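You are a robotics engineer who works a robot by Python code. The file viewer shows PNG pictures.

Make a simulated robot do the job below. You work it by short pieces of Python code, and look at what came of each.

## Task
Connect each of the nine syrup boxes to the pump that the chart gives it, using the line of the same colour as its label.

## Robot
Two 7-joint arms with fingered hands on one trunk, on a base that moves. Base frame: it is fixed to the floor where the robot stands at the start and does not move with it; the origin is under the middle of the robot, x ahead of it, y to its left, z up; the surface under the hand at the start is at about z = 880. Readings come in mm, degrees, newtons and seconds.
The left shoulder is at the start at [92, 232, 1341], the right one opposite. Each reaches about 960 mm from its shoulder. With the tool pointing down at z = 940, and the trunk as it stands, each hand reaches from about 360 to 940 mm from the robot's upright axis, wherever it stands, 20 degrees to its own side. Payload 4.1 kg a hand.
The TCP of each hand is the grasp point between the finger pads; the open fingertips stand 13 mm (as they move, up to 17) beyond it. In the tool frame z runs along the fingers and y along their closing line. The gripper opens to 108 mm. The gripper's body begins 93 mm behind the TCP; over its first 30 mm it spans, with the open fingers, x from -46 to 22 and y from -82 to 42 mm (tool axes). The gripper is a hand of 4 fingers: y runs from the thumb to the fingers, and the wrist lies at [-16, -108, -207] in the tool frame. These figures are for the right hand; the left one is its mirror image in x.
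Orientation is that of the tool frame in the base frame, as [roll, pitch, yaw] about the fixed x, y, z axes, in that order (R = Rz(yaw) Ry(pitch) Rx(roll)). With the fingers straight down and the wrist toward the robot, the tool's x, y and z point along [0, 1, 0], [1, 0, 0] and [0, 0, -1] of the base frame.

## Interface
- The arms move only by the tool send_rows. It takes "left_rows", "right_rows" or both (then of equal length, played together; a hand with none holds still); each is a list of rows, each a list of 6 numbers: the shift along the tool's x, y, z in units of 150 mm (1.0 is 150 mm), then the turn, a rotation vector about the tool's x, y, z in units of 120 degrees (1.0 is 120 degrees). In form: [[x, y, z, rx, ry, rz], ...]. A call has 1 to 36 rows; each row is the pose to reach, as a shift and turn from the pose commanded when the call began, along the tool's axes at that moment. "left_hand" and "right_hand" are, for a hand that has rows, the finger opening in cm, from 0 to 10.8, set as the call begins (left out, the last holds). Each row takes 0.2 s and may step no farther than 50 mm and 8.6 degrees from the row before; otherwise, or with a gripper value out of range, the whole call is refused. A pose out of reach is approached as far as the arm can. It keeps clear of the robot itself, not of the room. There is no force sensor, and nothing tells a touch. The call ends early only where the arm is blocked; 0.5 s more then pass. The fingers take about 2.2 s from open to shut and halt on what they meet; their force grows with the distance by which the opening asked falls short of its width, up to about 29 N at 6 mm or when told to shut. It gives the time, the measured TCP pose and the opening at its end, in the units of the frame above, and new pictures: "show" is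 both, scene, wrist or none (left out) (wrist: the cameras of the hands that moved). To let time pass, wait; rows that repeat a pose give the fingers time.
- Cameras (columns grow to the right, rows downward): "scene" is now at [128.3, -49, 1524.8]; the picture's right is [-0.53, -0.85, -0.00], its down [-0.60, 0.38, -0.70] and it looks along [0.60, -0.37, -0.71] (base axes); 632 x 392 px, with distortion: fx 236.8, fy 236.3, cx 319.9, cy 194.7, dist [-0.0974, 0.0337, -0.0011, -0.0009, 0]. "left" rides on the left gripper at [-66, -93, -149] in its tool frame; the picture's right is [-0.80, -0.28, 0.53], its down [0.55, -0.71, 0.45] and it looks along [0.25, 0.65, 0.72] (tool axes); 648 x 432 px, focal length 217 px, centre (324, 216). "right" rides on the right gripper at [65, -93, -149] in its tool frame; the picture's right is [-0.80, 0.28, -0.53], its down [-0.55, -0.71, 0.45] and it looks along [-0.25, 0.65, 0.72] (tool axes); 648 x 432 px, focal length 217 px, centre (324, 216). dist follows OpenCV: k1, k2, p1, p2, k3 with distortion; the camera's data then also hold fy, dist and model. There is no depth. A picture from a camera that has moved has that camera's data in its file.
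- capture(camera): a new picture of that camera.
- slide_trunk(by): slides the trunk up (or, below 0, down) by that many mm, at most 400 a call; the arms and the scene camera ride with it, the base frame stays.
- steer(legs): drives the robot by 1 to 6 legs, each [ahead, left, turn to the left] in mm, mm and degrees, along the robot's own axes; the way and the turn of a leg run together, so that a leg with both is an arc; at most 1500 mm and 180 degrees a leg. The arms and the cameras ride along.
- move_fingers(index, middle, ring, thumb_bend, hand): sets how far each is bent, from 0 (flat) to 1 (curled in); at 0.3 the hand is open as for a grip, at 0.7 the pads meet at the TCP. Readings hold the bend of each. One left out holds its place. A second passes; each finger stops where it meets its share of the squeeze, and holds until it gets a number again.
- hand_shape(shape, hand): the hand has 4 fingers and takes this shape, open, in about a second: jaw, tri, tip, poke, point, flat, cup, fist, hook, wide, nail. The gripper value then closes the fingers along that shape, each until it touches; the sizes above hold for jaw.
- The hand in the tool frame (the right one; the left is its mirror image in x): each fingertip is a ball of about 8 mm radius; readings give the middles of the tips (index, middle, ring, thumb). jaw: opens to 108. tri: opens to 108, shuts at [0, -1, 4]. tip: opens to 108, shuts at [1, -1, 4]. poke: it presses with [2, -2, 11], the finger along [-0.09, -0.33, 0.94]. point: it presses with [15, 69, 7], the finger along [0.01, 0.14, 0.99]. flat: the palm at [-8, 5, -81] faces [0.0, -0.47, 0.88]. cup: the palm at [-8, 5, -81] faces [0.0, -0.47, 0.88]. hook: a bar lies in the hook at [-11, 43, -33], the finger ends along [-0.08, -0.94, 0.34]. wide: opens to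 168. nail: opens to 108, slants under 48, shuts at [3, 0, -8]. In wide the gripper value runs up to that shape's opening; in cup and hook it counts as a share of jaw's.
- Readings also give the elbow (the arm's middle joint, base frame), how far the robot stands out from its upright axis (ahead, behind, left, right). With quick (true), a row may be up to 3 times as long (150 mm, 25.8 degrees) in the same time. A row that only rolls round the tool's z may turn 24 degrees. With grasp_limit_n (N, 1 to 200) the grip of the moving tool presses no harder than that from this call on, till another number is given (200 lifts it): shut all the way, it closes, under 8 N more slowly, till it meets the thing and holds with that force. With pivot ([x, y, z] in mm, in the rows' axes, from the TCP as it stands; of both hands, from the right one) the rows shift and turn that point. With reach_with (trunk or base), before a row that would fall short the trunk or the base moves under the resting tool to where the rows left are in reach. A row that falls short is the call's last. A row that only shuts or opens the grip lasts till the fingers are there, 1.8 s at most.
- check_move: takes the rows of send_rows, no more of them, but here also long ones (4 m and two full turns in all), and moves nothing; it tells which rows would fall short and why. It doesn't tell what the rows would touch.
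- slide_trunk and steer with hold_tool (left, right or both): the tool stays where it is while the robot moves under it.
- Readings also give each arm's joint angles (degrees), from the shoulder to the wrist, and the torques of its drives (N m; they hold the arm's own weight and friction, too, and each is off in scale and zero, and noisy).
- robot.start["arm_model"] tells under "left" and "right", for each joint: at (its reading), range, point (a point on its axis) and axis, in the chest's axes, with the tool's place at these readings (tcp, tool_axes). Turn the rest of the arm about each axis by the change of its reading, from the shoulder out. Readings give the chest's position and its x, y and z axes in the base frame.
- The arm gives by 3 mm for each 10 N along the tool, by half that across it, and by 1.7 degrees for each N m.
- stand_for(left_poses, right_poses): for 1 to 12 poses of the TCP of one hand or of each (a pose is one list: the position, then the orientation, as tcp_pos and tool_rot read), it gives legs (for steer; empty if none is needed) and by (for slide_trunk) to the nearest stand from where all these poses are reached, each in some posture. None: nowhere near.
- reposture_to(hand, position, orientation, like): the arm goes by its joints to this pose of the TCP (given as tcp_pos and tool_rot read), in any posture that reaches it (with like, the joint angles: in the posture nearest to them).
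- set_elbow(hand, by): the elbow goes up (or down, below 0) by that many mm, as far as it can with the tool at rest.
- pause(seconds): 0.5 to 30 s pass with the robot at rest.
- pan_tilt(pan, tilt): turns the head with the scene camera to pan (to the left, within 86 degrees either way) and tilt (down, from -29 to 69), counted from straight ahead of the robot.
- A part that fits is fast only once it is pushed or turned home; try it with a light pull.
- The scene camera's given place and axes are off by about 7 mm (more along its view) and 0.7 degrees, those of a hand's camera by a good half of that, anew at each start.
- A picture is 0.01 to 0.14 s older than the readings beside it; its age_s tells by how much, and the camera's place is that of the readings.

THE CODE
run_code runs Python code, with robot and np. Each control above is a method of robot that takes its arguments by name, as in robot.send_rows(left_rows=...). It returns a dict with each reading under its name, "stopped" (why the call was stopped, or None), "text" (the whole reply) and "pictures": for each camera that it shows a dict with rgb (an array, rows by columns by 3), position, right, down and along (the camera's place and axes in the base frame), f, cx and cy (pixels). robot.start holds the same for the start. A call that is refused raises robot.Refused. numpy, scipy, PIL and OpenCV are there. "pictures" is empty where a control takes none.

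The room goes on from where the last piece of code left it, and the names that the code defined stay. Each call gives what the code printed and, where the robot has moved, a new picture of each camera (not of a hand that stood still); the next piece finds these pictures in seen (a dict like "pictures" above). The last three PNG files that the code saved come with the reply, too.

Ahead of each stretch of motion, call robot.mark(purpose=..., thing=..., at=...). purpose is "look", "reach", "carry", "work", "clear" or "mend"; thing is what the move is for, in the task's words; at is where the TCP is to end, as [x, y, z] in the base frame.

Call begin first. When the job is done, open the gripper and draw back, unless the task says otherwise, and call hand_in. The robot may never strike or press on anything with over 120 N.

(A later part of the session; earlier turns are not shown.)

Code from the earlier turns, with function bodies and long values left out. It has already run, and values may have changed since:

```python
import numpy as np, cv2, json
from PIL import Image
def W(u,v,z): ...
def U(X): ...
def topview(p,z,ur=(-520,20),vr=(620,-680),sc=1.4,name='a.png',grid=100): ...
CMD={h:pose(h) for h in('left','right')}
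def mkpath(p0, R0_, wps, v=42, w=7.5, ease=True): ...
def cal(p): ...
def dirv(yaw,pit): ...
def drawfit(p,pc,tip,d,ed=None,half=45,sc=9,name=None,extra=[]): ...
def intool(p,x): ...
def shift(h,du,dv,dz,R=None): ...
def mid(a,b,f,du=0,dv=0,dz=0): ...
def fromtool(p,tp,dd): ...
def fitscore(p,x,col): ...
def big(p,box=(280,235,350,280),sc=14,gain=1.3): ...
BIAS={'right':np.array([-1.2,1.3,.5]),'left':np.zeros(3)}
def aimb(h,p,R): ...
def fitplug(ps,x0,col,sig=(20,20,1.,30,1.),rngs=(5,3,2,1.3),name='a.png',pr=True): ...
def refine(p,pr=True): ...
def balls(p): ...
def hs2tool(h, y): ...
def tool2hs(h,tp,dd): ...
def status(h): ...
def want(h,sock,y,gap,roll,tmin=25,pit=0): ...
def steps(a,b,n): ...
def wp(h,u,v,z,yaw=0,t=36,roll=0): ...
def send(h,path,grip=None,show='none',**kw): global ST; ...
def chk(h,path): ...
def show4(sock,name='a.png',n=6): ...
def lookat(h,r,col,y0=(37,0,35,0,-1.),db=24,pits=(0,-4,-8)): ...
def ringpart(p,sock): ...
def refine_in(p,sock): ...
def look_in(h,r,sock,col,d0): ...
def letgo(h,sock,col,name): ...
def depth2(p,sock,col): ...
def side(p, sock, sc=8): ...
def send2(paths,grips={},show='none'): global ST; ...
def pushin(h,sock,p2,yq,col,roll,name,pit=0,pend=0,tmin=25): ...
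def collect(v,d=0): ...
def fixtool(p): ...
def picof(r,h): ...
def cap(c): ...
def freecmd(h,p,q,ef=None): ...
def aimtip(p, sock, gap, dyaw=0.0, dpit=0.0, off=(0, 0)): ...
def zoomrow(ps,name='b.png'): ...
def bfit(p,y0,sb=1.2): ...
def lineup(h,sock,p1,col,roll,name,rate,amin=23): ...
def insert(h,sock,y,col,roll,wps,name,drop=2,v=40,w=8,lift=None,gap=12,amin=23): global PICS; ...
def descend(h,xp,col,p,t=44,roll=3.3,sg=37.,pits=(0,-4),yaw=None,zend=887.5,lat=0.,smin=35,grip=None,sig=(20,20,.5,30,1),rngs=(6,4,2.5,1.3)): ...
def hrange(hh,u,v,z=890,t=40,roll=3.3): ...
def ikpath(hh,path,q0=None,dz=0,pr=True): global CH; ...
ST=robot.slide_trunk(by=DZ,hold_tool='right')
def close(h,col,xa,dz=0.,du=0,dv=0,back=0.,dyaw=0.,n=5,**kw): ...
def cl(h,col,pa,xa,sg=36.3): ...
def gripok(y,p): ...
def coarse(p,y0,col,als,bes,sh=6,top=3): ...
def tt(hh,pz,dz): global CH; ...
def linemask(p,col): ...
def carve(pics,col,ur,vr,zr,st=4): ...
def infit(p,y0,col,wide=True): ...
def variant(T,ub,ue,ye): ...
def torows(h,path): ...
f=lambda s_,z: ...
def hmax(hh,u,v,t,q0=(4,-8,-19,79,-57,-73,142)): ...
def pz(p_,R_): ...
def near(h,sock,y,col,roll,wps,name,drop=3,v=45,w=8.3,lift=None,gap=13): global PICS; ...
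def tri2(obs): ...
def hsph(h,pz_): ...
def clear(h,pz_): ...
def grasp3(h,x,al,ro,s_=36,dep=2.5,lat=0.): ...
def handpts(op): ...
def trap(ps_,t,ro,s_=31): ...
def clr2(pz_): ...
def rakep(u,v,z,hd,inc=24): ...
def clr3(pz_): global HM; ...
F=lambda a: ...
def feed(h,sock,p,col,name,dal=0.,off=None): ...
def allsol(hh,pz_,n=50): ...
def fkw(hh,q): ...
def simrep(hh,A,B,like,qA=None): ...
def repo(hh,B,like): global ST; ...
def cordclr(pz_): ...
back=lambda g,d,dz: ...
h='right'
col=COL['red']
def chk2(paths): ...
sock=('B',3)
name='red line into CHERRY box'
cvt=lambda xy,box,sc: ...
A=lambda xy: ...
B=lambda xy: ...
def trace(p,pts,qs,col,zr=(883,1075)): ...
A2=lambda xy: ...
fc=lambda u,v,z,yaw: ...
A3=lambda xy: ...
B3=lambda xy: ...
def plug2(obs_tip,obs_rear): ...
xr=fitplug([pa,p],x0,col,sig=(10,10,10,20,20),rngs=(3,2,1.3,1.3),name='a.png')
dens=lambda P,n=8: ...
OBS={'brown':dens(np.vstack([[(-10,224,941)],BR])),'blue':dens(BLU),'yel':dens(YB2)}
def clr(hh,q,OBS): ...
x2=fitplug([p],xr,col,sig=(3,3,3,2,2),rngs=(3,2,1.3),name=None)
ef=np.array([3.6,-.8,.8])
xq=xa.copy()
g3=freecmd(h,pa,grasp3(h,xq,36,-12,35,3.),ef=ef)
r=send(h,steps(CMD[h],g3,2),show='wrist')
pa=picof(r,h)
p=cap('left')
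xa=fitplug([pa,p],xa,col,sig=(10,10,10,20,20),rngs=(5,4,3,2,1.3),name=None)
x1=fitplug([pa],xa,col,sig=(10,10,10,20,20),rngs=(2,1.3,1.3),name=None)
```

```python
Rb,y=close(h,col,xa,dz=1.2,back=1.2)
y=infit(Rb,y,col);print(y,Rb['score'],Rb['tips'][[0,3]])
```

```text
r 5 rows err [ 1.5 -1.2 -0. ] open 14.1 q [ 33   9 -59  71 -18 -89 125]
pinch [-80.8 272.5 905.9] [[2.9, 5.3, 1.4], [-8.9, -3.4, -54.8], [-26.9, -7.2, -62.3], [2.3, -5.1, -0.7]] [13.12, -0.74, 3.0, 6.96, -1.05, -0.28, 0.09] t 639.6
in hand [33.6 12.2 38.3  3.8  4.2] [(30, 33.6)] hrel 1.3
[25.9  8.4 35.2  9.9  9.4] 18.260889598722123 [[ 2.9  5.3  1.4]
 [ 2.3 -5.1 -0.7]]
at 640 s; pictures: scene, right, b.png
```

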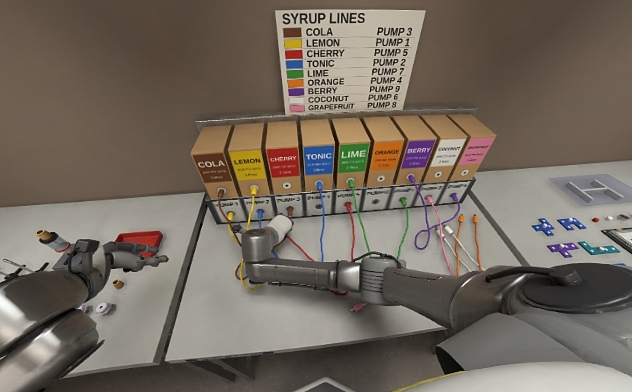

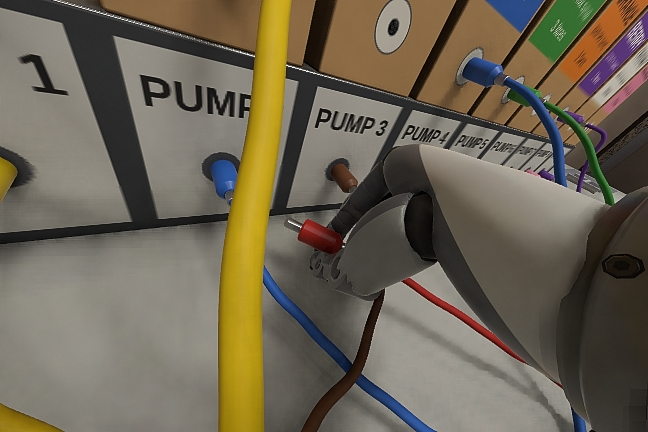

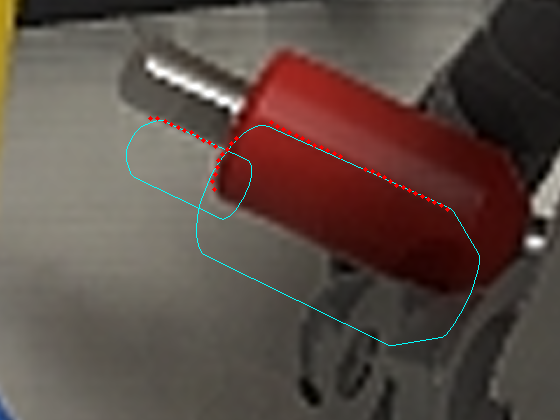

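```python
robot.mark(purpose='mend',thing='red line, free plug',at=list(map(float,CMD[h][0])))
r=send(h,[CMD[h]]*5,grip=2.6,show='wrist');status(h);pa=picof(r,h);refine(pa);p=cap('left');refine(p)
x1=fitplug([pa],xa,col,sig=(10,10,10,20,20),rngs=(8,6,4,3,2,1.3,1.3),name=None);print('right only',tool2hs(h,*intool(pa,x1)),fitscore(pa,x1,col))
Image.fromarray(np.hstack([drawfit(q,cal(q),W(*x1[:3]),dirv(*x1[3:]),half=44,sc=7,extra=balls(pa)) for q in(pa,p)])).save('a.png')
```

```text
r 5 rows err [ 1.5 -1.2  0.1] open 23.9 q [ 33   9 -59  71 -18 -89 125]
pinch [-80.8 272.5 906. ] [[-0.6, 21.6, 5.2], [-8.7, -3.1, -52.4], [-27.8, -8.0, -59.9], [-0.9, -22.5, 2.6]] [13.17, 0.05, 2.72, 6.67, -1.06, -0.26, 0.13] t 641.3
sockets B3 B6 v [0.73, -0.8, -0.7, 0.11, 0.04, -0.01]
sockets P4 B3 v [0.32, 0.16, -0.33, -0.02, 0.09, 0.01]
plug [-52.2 295.8 903.5  42.9 -15.9] med 0.08 n 132
right only [35.3  1.6 35.5  1.1  6.5] 120.47602991687964
at 641 s; pictures: scene, right, a.png
```

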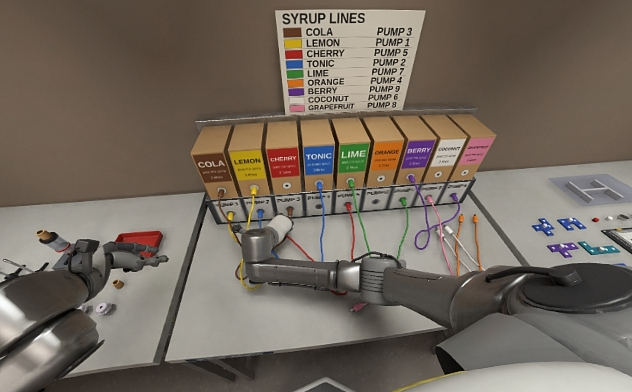

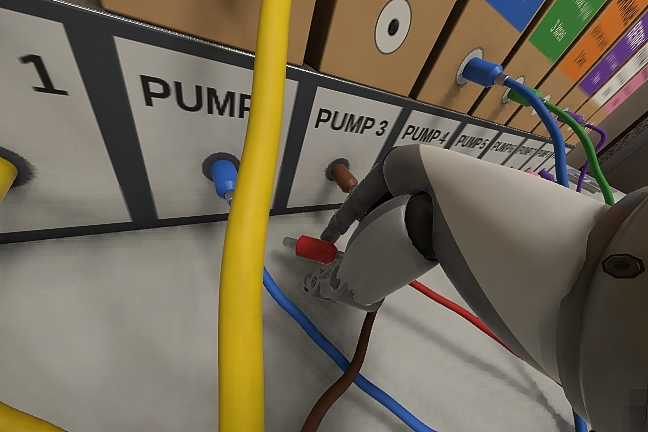

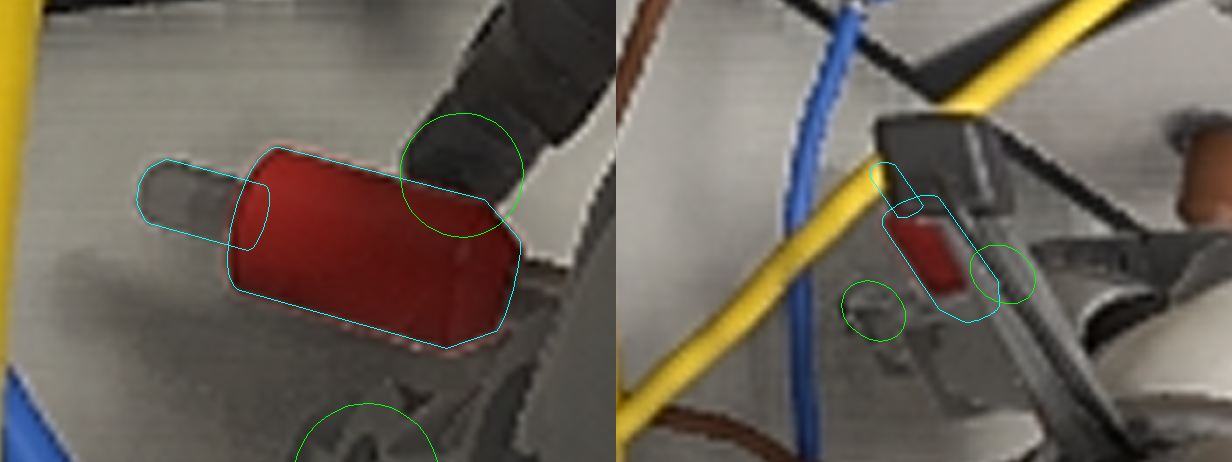

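```python
ef=np.array([1.5,-1.2,0.]);xa=x1
g3=freecmd(h,pa,grasp3(h,xa,37,-12,35.5,.5,-.5),ef=ef);print(U(g3[0])-U(CMD[h][0]))
robot.mark(purpose='reach',thing='red line, free plug',at=list(map(float,g3[0])))
r=send(h,[g3],show='wrist');status(h);pa=picof(r,h);refine(pa)
x1=fitplug([pa],xa,col,sig=(10,10,10,20,20),rngs=(4,3,2,1.3,1.3),name=None);print('right only',tool2hs(h,*intool(pa,x1)),fitscore(pa,x1,col))
Image.fromarray(drawfit(pa,cal(pa),W(*x1[:3]),dirv(*x1[3:]),half=44,sc=7,extra=balls(pa))).save('a.png')
```

```text
[1.3 0.9 6. ]
r 1 rows err [ 2.  -1.5  2.1] open 23.4 q [ 33   9 -59  72 -19 -90 127]
pinch [-78.9 273.2 914. ] [[-0.6, 21.6, 5.2], [-8.7, -3.1, -52.4], [-27.8, -8.0, -59.9], [-0.9, -22.5, 2.6]] [13.1, -0.9, 2.36, 7.06, -1.06, -0.21, 0.15] t 642.1
sockets B3 v [-0.22, 0.07, 0.11, -0.01, -0.02, -0.01]
plug [-52.3 295.4 903.4  43.  -15.6] med 0.07 n 129
right only [36.7  0.  35.9  0.3 -1.2] 119.29118579075461
at 642 s; pictures: scene, right, a.png
```

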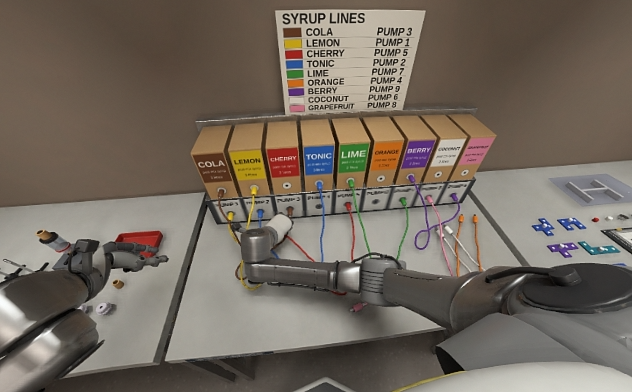

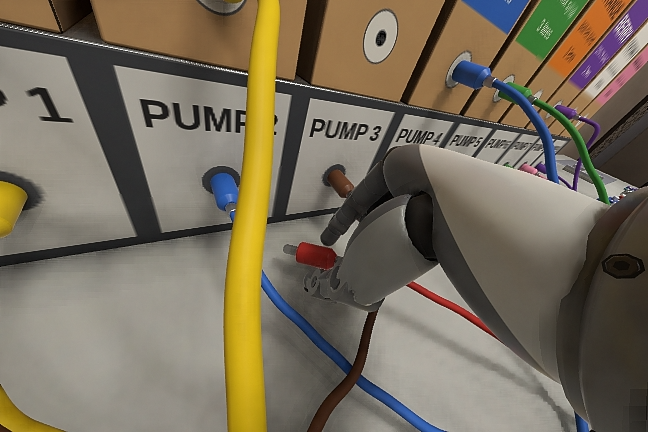

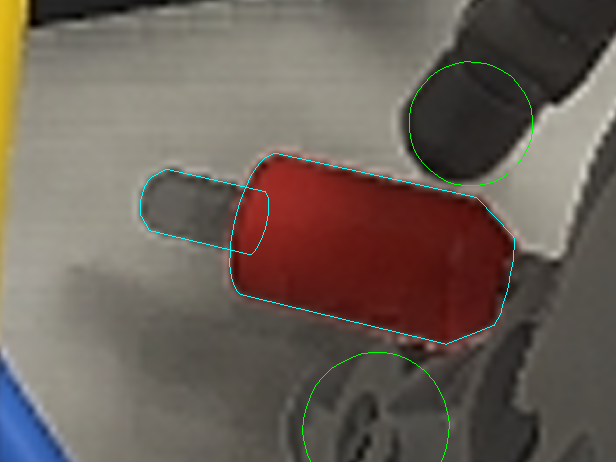

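```python
xa=x1
Rb,y=close(h,col,xa,dz=-2.0,back=0)
y=infit(Rb,y,col);print(y,Rb['score'],Rb['tips'][[0,3]])
```

```text
r 5 rows err [ 1.2 -0.1 -0. ] open 8.4 q [ 33   9 -59  71 -19 -89 127]
pinch [-79.7 274.6 909.9] [[0.6, 10.6, 3.6], [-8.4, -4.2, -57.6], [-26.5, -6.7, -66.0], [-0.1, -13.6, 3.3]] [12.91, -0.08, 2.85, 6.63, -1.07, -0.23, 0.12] t 643.5
in hand [35.8 -1.9 35.8  0.7  2. ] [(94, 35.8)] hrel 1.5
[35.6 -2.1 35.8  0.7  2.1] 98.29034945761421 [[  0.6  10.6   3.6]
 [ -0.1 -13.6   3.3]]
at 643 s; pictures: scene, right, b.png
```

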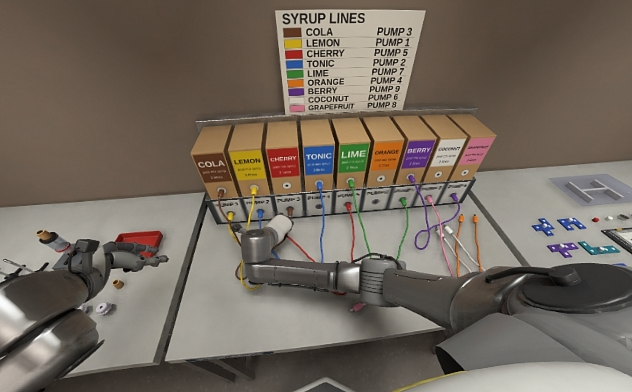

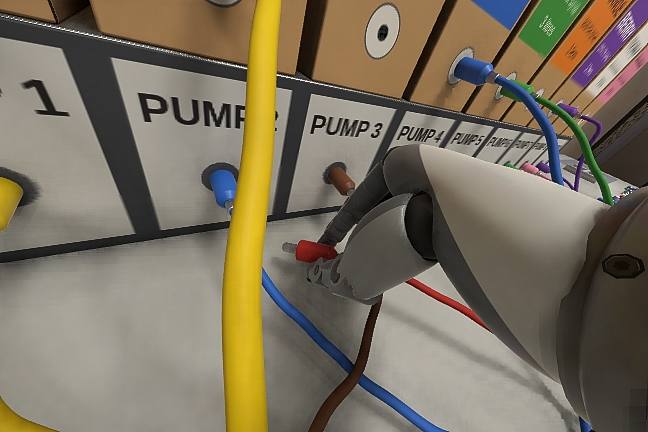

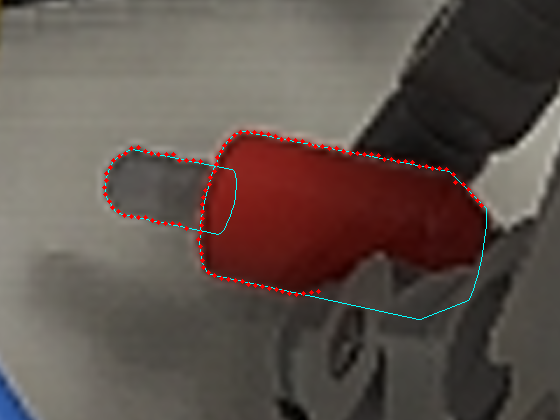

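```python
pa2=cap('right');refine(pa2);p=cap('left');refine(p)
for q in (Rb,pa2):
    x1=fitplug([q],fromtool(q,*hs2tool(h,y)),col,sig=(10,10,10,20,20),rngs=(2,1.3,1.3),name=None);print('right only',tool2hs(h,*intool(q,x1)),fitscore(q,x1,col))
x2=fitplug([pa2,p],x1,col,sig=(10,10,10,20,20),rngs=(3,2,1.3,1.3),name=None);print('both',tool2hs(h,*intool(pa2,x2)))
Image.fromarray(np.hstack([drawfit(q,cal(q),W(*x1[:3]),dirv(*x1[3:]),half=44,sc=7,extra=balls(pa2)) for q in(pa2,p)])).save('a.png')
Image.fromarray(big(pa2,(275,215,375,300),11,2.)).save('b.png')
```

```text
sockets B3 v [0.82, -0.46, -0.59, 0.06, 0.06, 0.04]
sockets P4 B3 v [0.31, 0.17, -0.34, -0.02, 0.09, 0.01]
plug [-53.6 298.1 904.7  44.8 -14.9] med 0.07 n 111
right only [35.7 -1.6 35.4 -0.   3. ] 97.56399204210588
plug [-53.3 297.9 904.1  45.1 -15.1] med 0.11 n 111
right only [35.7 -1.9 35.6  0.4  2.4] 99.4459037723223
plug [-53.9 298.2 905.   44.8 -15.3] med 0.09 n 134
both [36.  -1.7 35.2 -0.2  3.5]
at 643 s; pictures: a.png, b.png
```

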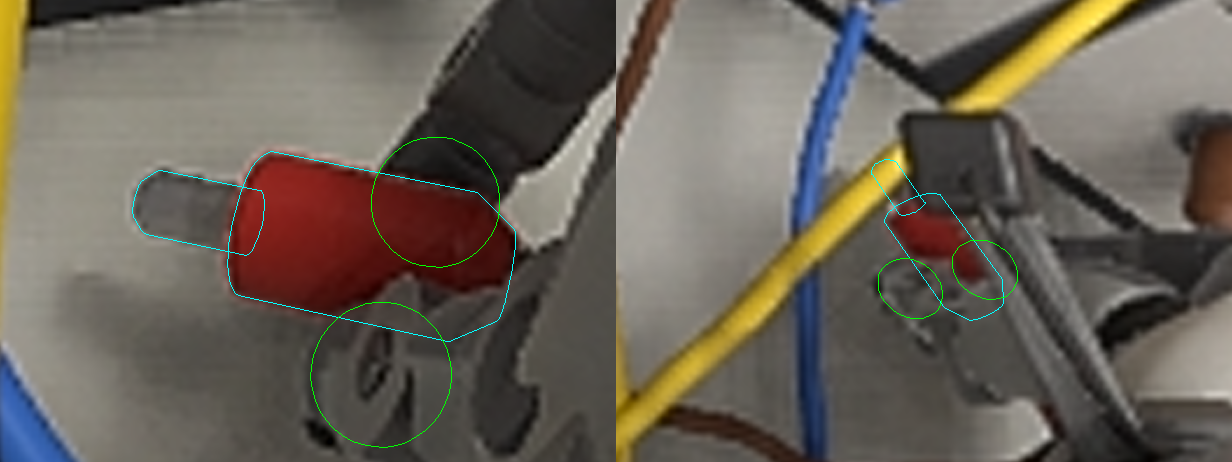

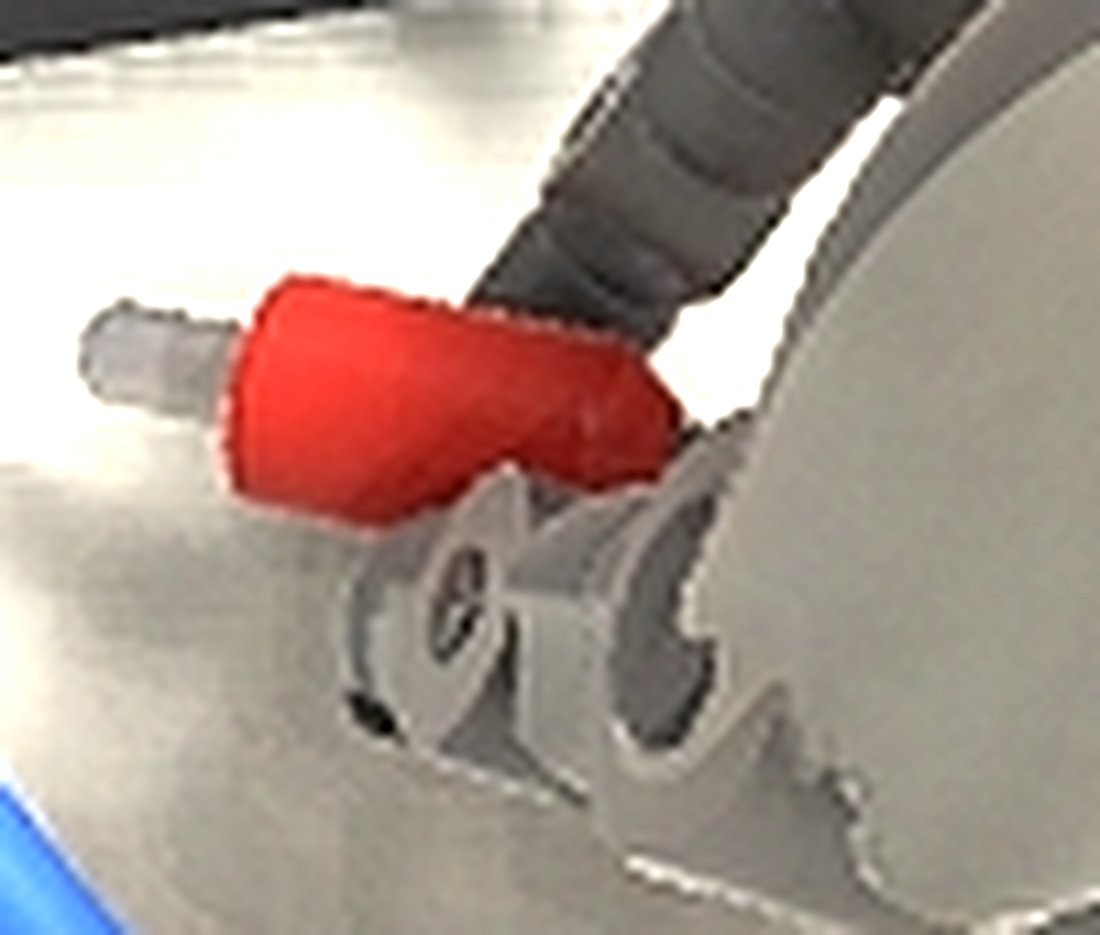

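```python
y=np.array([35.7,-1.7,35.4,0.,2.8]);roll=52
w2=[wp(h,-93,254,985,32,28,12),wp(h,-85,232,1038,12,33,40)];lift=shift(h,-5,-6,28)
BIAS['right']=np.array([.8,0,.3])
pre=aimb(h,*want(h,sock,y-[1,0,0,0,0],11,roll));path=mkpath(*CMD[h],[lift]+w2+[pre],v=45,w=8.3)
for q in path: print(U(q[0]).round(),clr(h,q,OBS))
if chk(h,path):
    ok=insert(h,sock,y,col,roll,w2,name,lift=lift,v=45,w=8.3,drop=1,gap=11,amin=20);print(ok);show4(sock)
```

```text
[-84. 270. 930.] {'brown': (18, 5), 'blue': (16, 1), 'yel': (30, 18), 'table': (34, 0), 'rack': (56, 6)}
[-88. 264. 952.] {'brown': (18, 5), 'blue': (35, 1), 'yel': (47, 3), 'table': (57, 0), 'rack': (60, 6)}
[-91. 259. 967.] {'brown': (24, 5), 'blue': (49, 0), 'yel': (49, 3), 'table': (74, 0), 'rack': (64, 6)}
[-93. 255. 977.] {'brown': (30, 5), 'blue': (56, 14), 'yel': (54, 3), 'table': (82, 5), 'rack': (67, 6)}
[-94. 251. 987.] {'brown': (37, 5), 'blue': (50, 14), 'yel': (60, 2), 'table': (90, 5), 'rack': (69, 6)}
[-92. 247. 999.] {'brown': (46, 5), 'blue': (45, 14), 'yel': (63, 2), 'table': (100, 5), 'rack': (70, 6)}
[ -91.  242. 1011.] {'brown': (55, 5), 'blue': (42, 14), 'yel': (66, 1), 'table': (110, 5), 'rack': (71, 6)}
[ -89.  237. 1022.] {'brown': (65, 5), 'blue': (41, 14), 'yel': (70, 1), 'table': (120, 5), 'rack': (72, 6)}
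[ -88.  232. 1033.] {'brown': (74, 5), 'blue': (42, 8), 'yel': (76, 1), 'table': (129, 5), 'rack': (73, 6)}
[ -84.  227. 1043.] {'brown': (83, 5), 'blue': (37, 8), 'yel': (81, 0), 'table': (137, 5), 'rack': (72, 5)}
[ -70.  224. 1052.] {'brown': (89, 5), 'blue': (36, 8), 'yel': (83, 0), 'table': (145, 5), 'rack': (59, 5)}
[ -56.  224. 1058.] {'brown': (92, 5), 'blue': (36, 8), 'yel': (86, 0), 'table': (150, 5), 'rack': (46, 5)}
[ -49.  223. 1061.] {'brown': (94, 5), 'blue': (37, 8), 'yel': (87, 0), 'table': (152, 5), 'rack': (38, 0)}
13 every row is in reach
r 13 rows err [-0.8 -1.5  1.1] open 9.7 q [ 25   0 -15 101  -2 -98 153]
sockets P4 B3 v [-0.6, 0.4, -0.31, 0.0, -0.08, -0.05]
t 647.2 y [30.4 -9.2 40.7  0.4  3.4] score [(7, 42.7), (8, 34.9), (10, 30.4)] tip off [-8.5  0.2  6.1] [1.2 8.9]
   tips [[2.3, 3.6, 1.8], [1.3, -7.3, 1.1]] rate -1.4
False
at 648 s; pictures: scene, right, a.png
```

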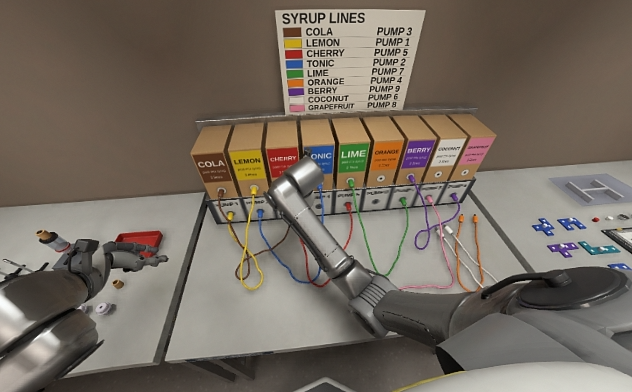

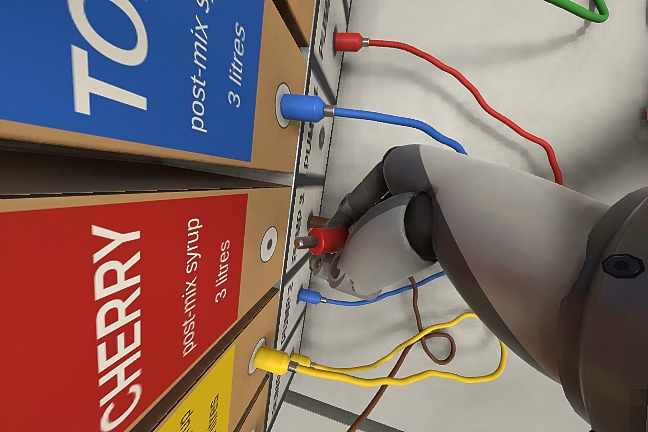

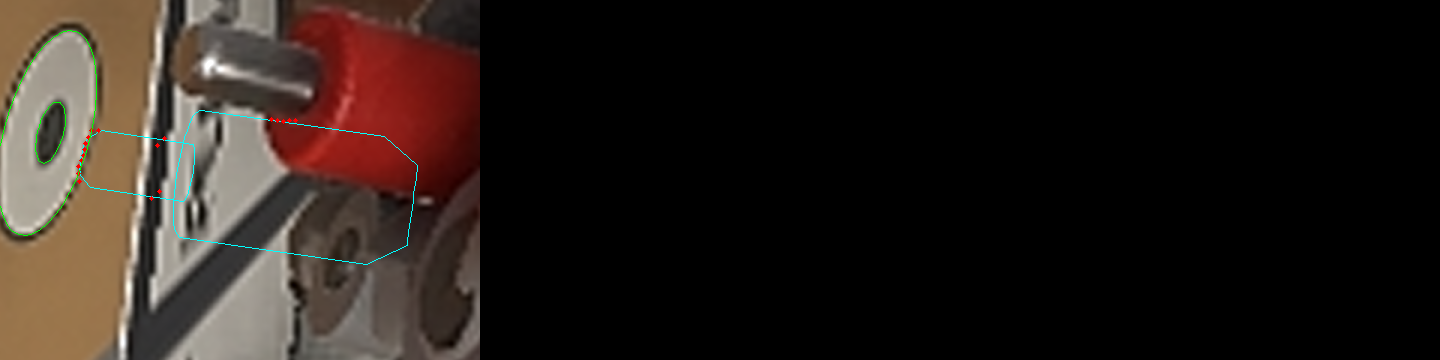

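```python
pa=cap('right');refine(pa);p=cap('left');refine(p);print(ST['time_s'],ST['right_fingertips'])
Image.fromarray(big(pa,(275,195,385,305),9,1.5)).save('a.png');Image.fromarray(big(p,(520,230,640,340),9,1.3)).save('b.png')
```

```text
sockets P4 B3 v [0.08, 0.82, -0.03, -0.04, -0.02, -0.06]
sockets P4 B3 v [0.27, 0.15, -0.32, -0.04, 0.1, 0.0]
647.3 [[2.3, 3.6, 1.8], [-9.2, -2.0, -62.6], [-26.9, -3.6, -71.3], [1.3, -7.3, 1.1]]
at 648 s; pictures: a.png, b.png
```

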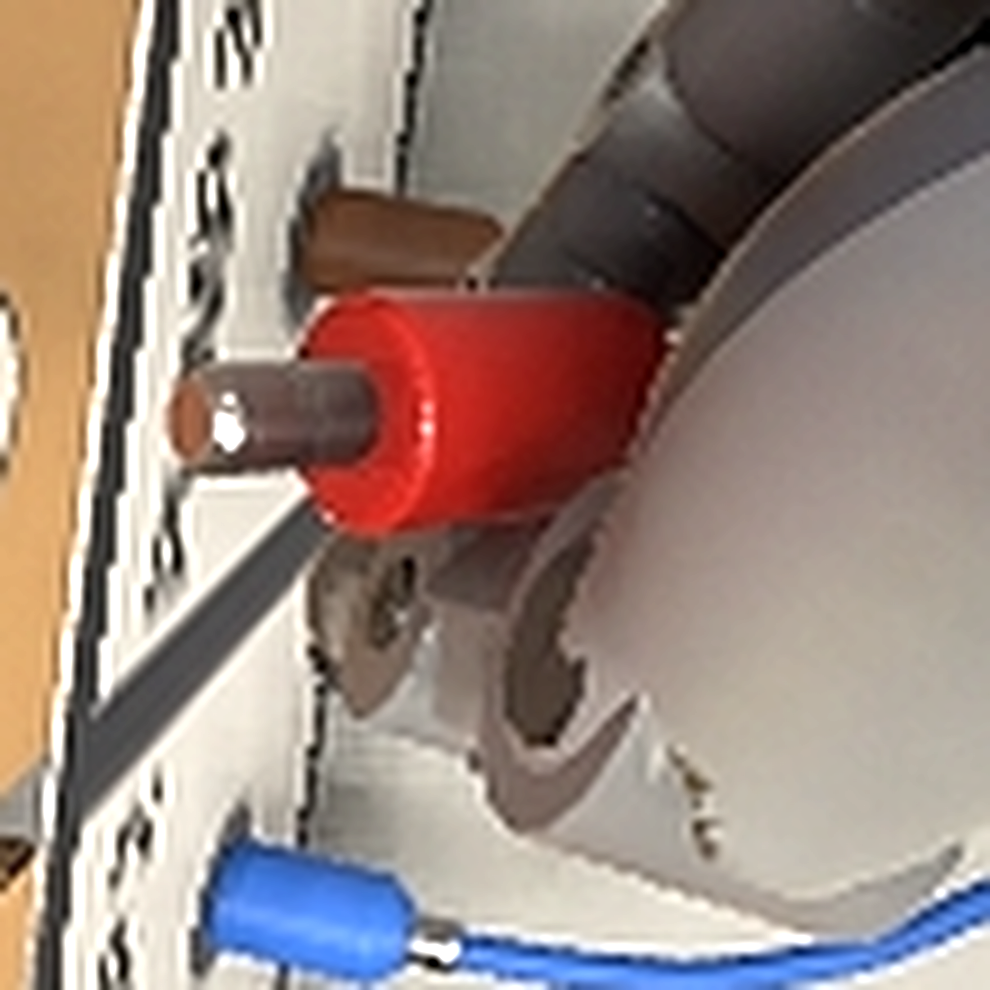

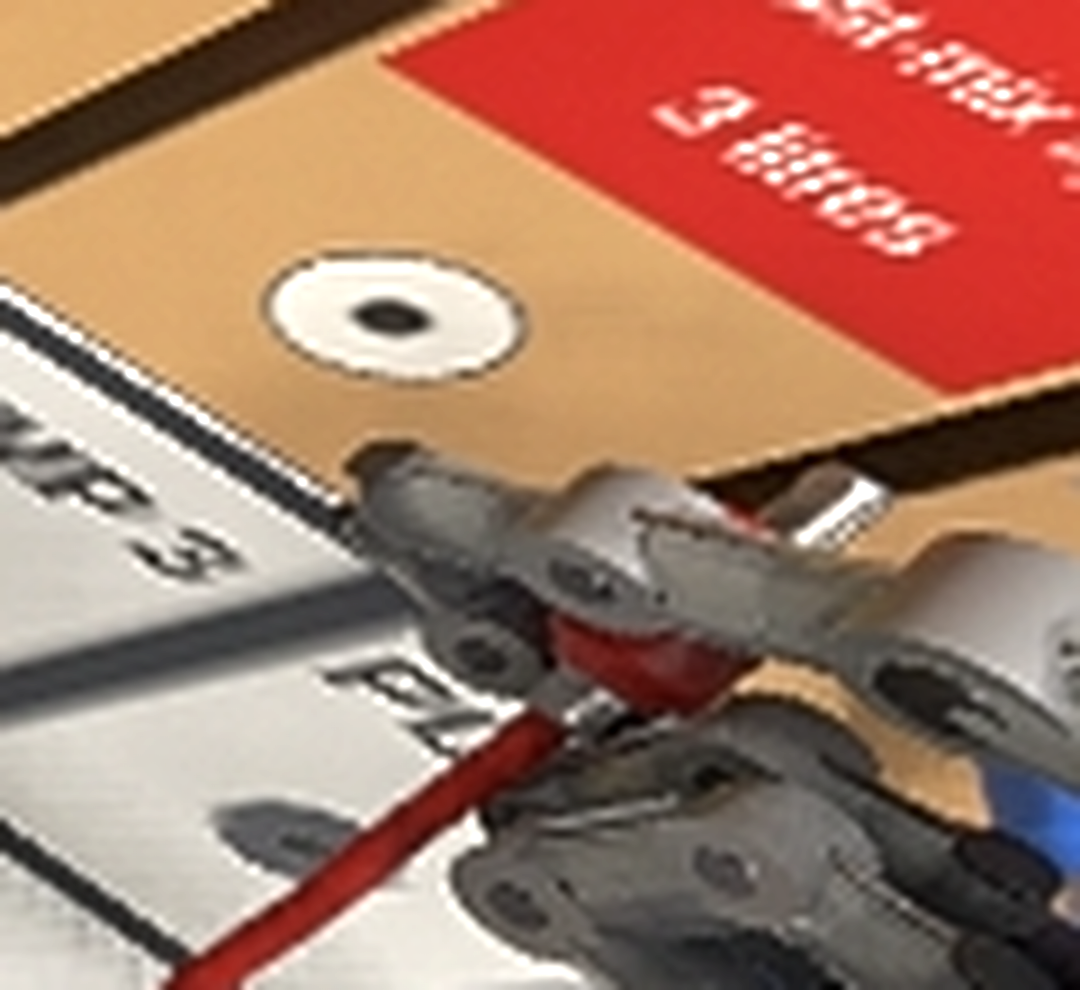

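```python
A4=lambda xy:cvt(xy,(275,195),9);B4=lambda xy:cvt(xy,(520,230),9)
tip=tri2([(pa,A4((190,415))),(p,B4((860,478)))]);print(U(tip))
best=[]
for yw in(-50,-30,-10):
  for pt in(15,35,55):
    x=fitplug([pa,p],np.r_[U(tip),yw,pt],col,sig=(5,5,5,20,20),rngs=(5,3,2,1.3),name=None,pr=False);best.append((fitscore(pa,x,col)+fitscore(p,x,col),x))
s_,xk=max(best,key=lambda a:a[0]);print(s_,xk,'tool',*intool(pa,xk),'hs',tool2hs(h,*intool(pa,xk)))
Image.fromarray(np.hstack([drawfit(q,cal(q),W(*xk[:3]),dirv(*xk[3:]),half=44,sc=7,extra=balls(pa)) for q in(pa,p)])).save('a.png')
ps=cap('scene');refine(ps);topview(ps,886,name='c.png');Image.fromarray(big(p,(400,230,648,432),5,1.1)).save('b.png')
```

```text
[ -37.1  201.8 1103.1]
83.34710113577074 [ -35.8  202.8 1101.1   -2.1   47.6] tool [ 34.6 -20.3 -25.7] [ 0.8 -0.6 -0. ] hs [ -0.8 -35.5  43.    4.6  29.3]
sockets P4 P6 B3 B6 B8 B9 v [0.18, 0.0, 0.31, -0.01, 0.01, -0.02]
at 648 s; pictures: a.png, c.png, b.png
```

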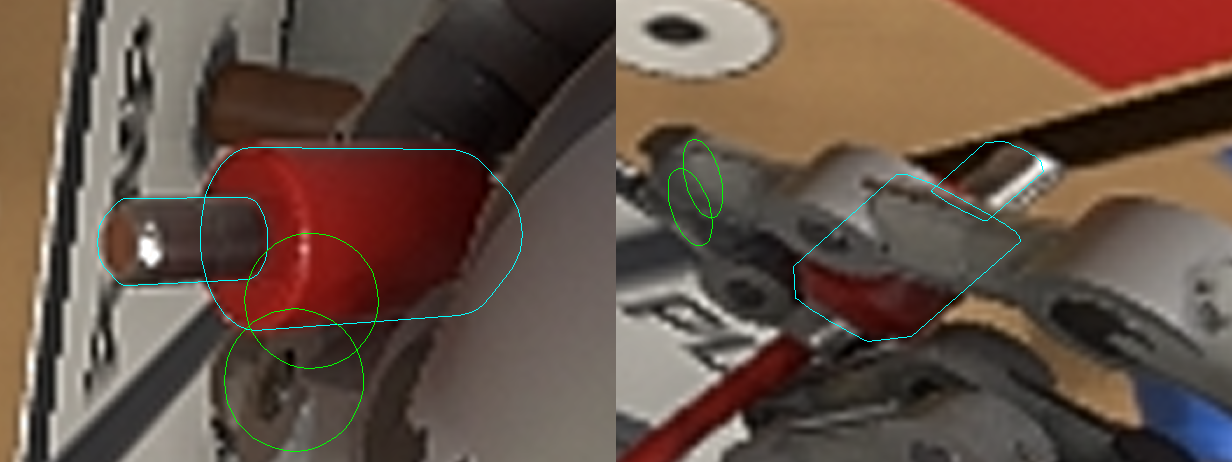

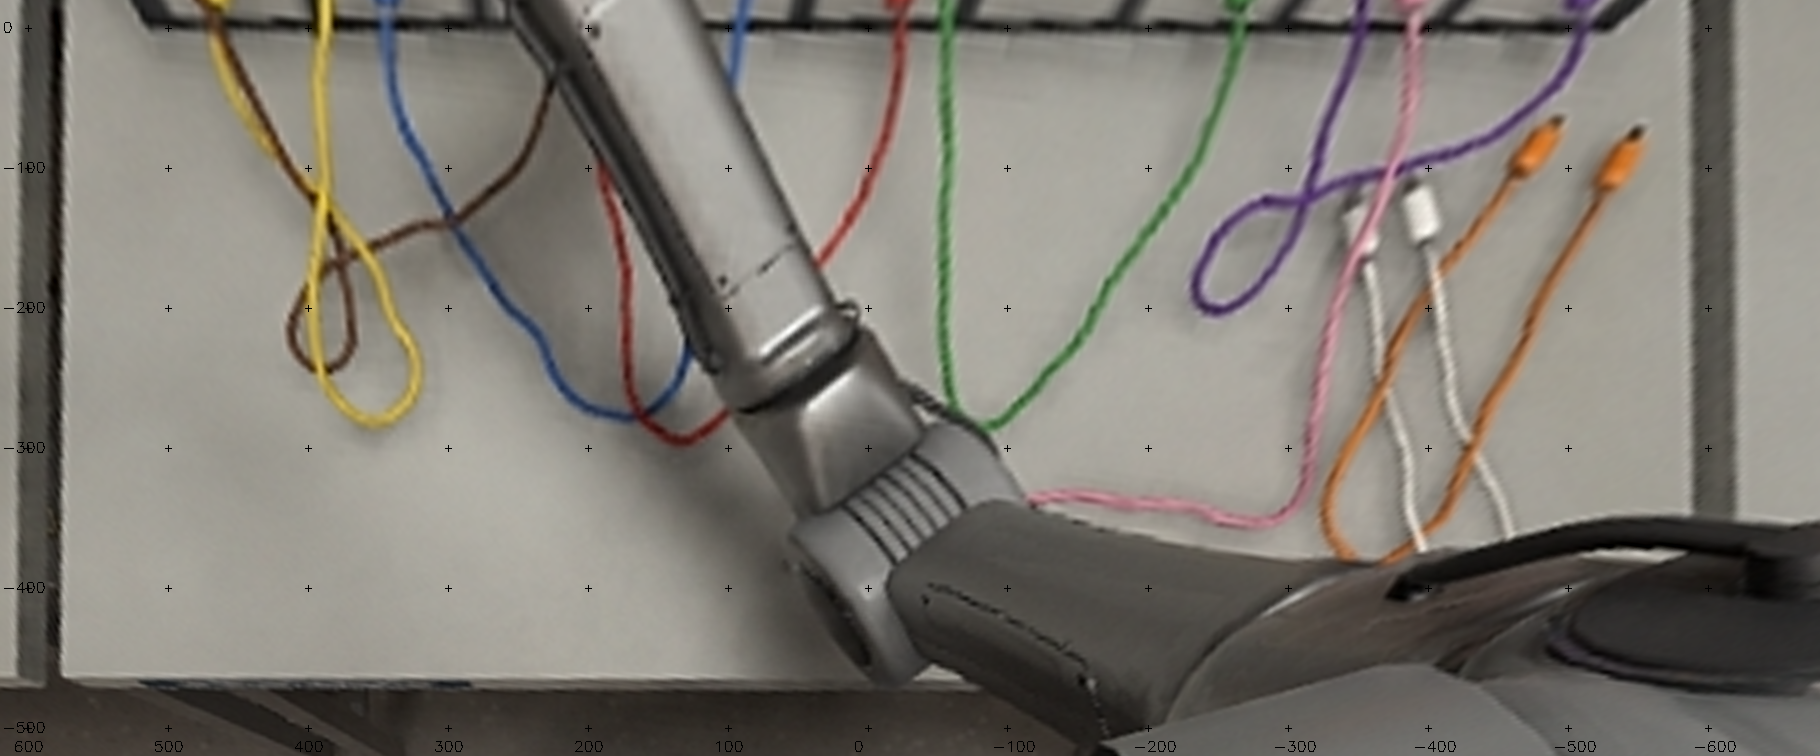

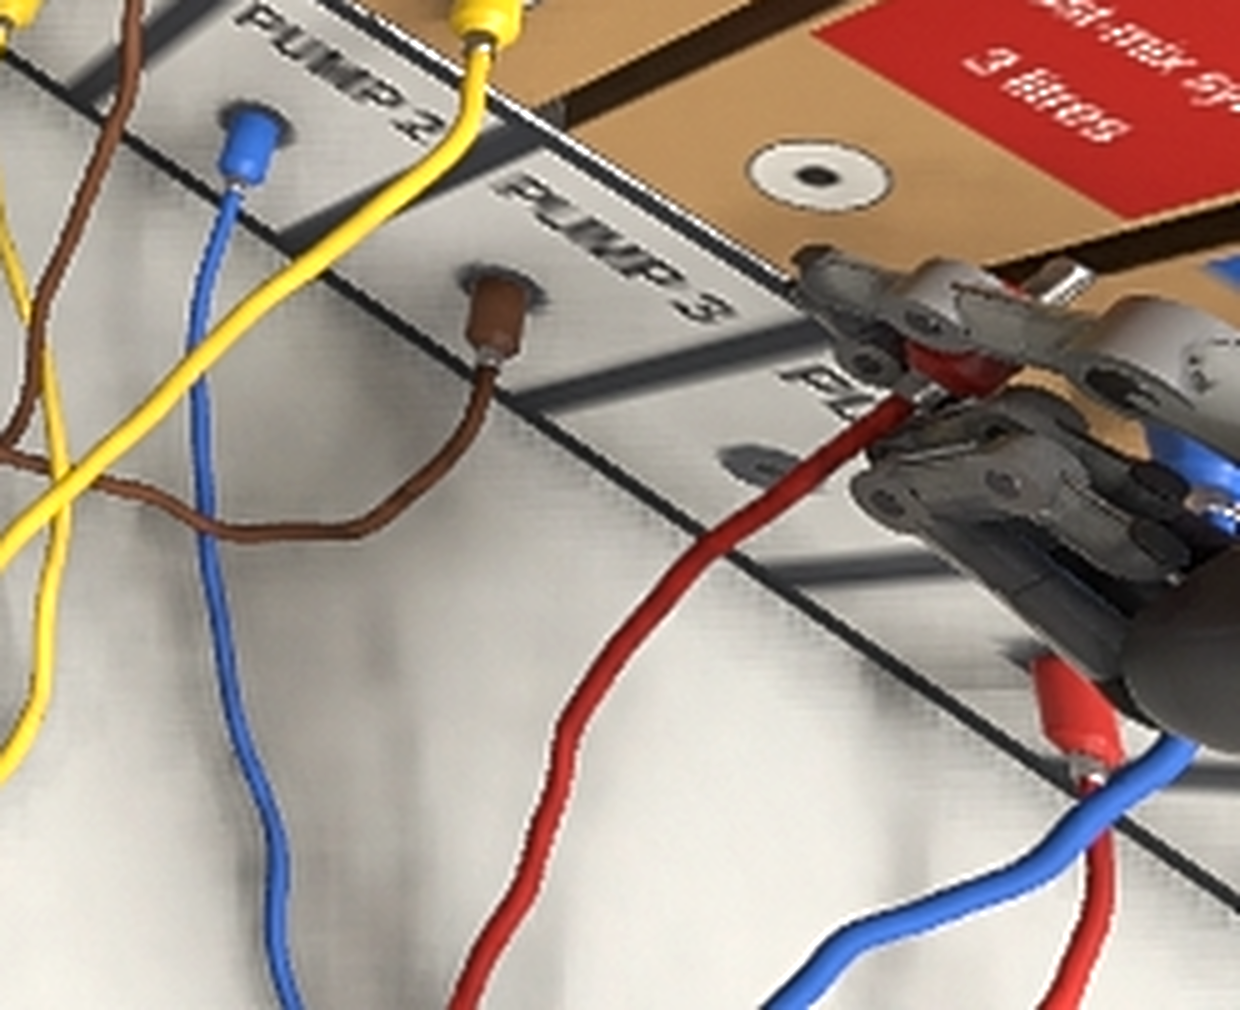

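```python
for ro in(60,70,80,90):
    print(ro,[tt(h,want(h,sock,np.array([al,0,36,0,1.]),11,ro),dz) for al in(36,43) for dz in(0,-100)])
path=mkpath(*CMD[h],[wp(h,-85,232,1035,12,33,36),wp(h,-97,250,975,32,28,8),wp(h,-92,263,935,43,24,-6)],v=35,w=8)
if chk(h,path):
    robot.mark(purpose='mend',thing='red line, free plug',at=list(map(float,path[-1][0])))
    r=send(h,path,show='wrist');status(h);pa=picof(r,h);refine(pa);p=cap('left');refine(p)
    Image.fromarray(big(pa,(220,170,420,330),5,1.3)).save('a.png');Image.fromarray(big(p,(400,230,648,432),5,1.1)).save('b.png')
```

```text
60 ['[ 24 -13   1 101  -8 -91 139] e0 m10', '[  34  -17    8  106  -13 -105  134] e0 m6', '[ 21 -15  -1 101 -15 -85 143] e0 m8', '[ 32 -18   4 107 -18 -99 139] e0 m5']
70 ['[ 21 -10   2 103   3 -88 142] e0 m13', '[  31  -13    7  110    0 -103  141] e0 m10', '[ 19 -14   1 103  -5 -82 145] e0 m9', '[ 29 -17   5 111  -8 -97 144] e0 m6']
80 ['[ 19  -8   3 105  14 -83 144] e0 m15', '[ 27  -9   6 113  12 -98 147] e0 m14', '[ 17 -13   3 105   5 -79 147] e0 m10', '[ 26 -14   6 113   2 -94 149] e0 m9']
90 ['[ 16  -6   4 105  25 -77 146] e0 m17', '[ 23  -6   6 114  23 -91 152] e0 m17', '[ 15 -11   5 106  16 -74 148] e0 m12', '[ 23 -12   6 115  13 -89 153] e0 m11']
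12 every row is in reach
r 12 rows err [ 0.6 -0.6  1. ] open 0.4 q [ 30  11 -55  81 -18 -92 127]
pinch [-91.4 262.4 936. ] [[1.5, 2.6, 2.9], [-9.2, -2.0, -62.6], [-26.9, -3.6, -71.3], [0.1, -5.8, 2.1]] [12.64, -0.01, 2.87, 6.87, -1.08, -0.09, 0.21] t 650.8
sockets P6 B3 B6 v [0.64, -1.01, -0.79, 0.12, 0.09, 0.01]
sockets B3 v [0.25, 0.12, -0.3, -0.03, 0.08, 0.01]
at 651 s; pictures: scene, right, a.png, b.png
```

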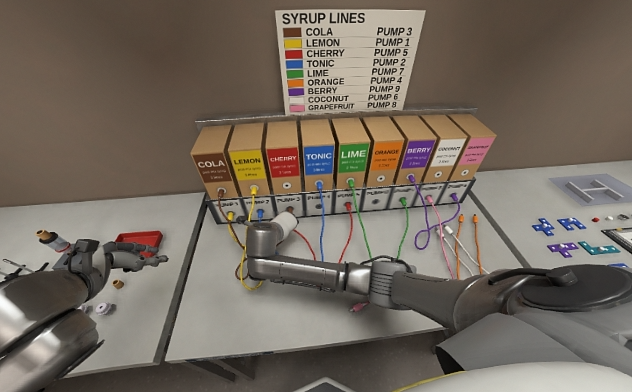

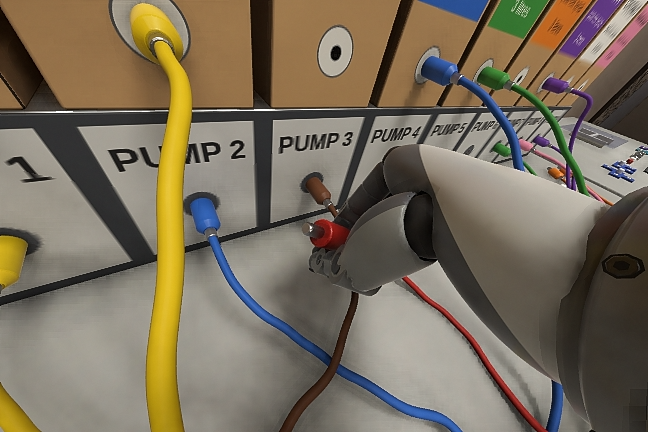

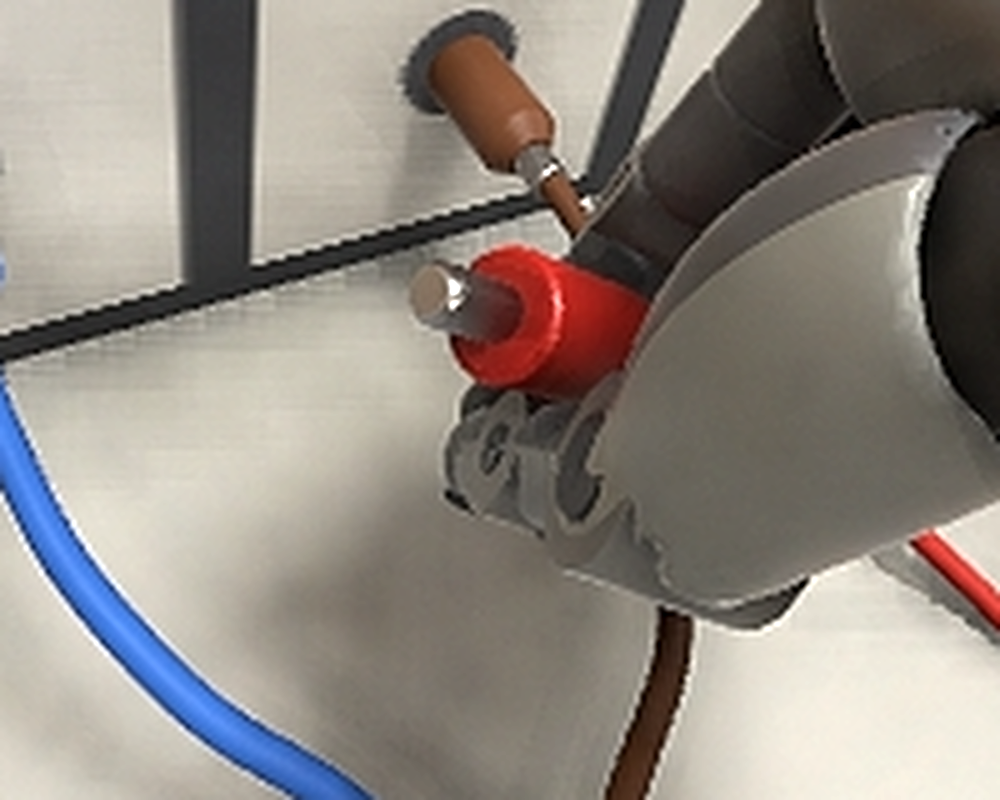

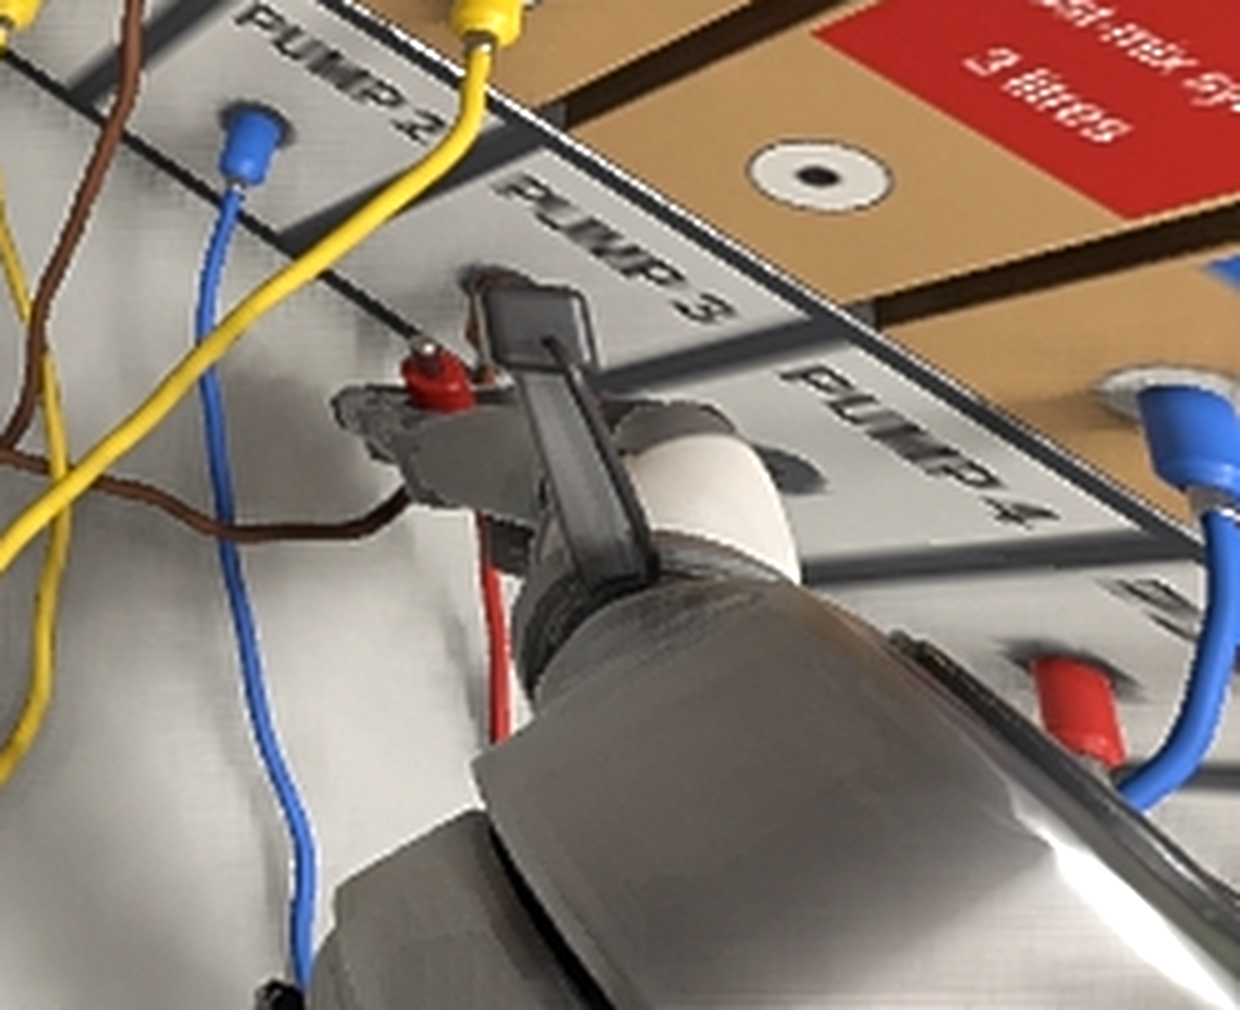

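```python
g4=wp(h,-90,264,922,43,24,-8)
r=send(h,[mid(CMD[h],g4,.6),g4,g4,g4,g4,g4],grip=3.4,show='wrist');status(h);pa=picof(r,h);refine(pa);p=cap('left');refine(p)
Image.fromarray(big(pa,(220,170,420,330),5,1.3)).save('a.png');Image.fromarray(big(p,(400,230,648,432),5,1.1)).save('b.png')
```

```text
r 6 rows err [ 1.8 -1.8  0.6] open 36.7 q [ 30  10 -56  77 -20 -91 129]
pinch [-88.2 262.1 922.6] [[0.1, 24.8, 3.6], [-8.7, -4.8, -51.2], [-27.0, -8.2, -60.3], [-1.6, -25.6, 3.7]] [12.39, -0.1, 3.1, 7.59, -0.97, -0.26, 0.16] t 652.1
sockets P6 B3 B6 v [-0.01, -0.95, -0.55, 0.11, -0.01, -0.04]
sockets P4 B3 v [0.3, 0.16, -0.32, -0.02, 0.09, 0.01]
at 652 s; pictures: scene, right, a.png, b.png
```

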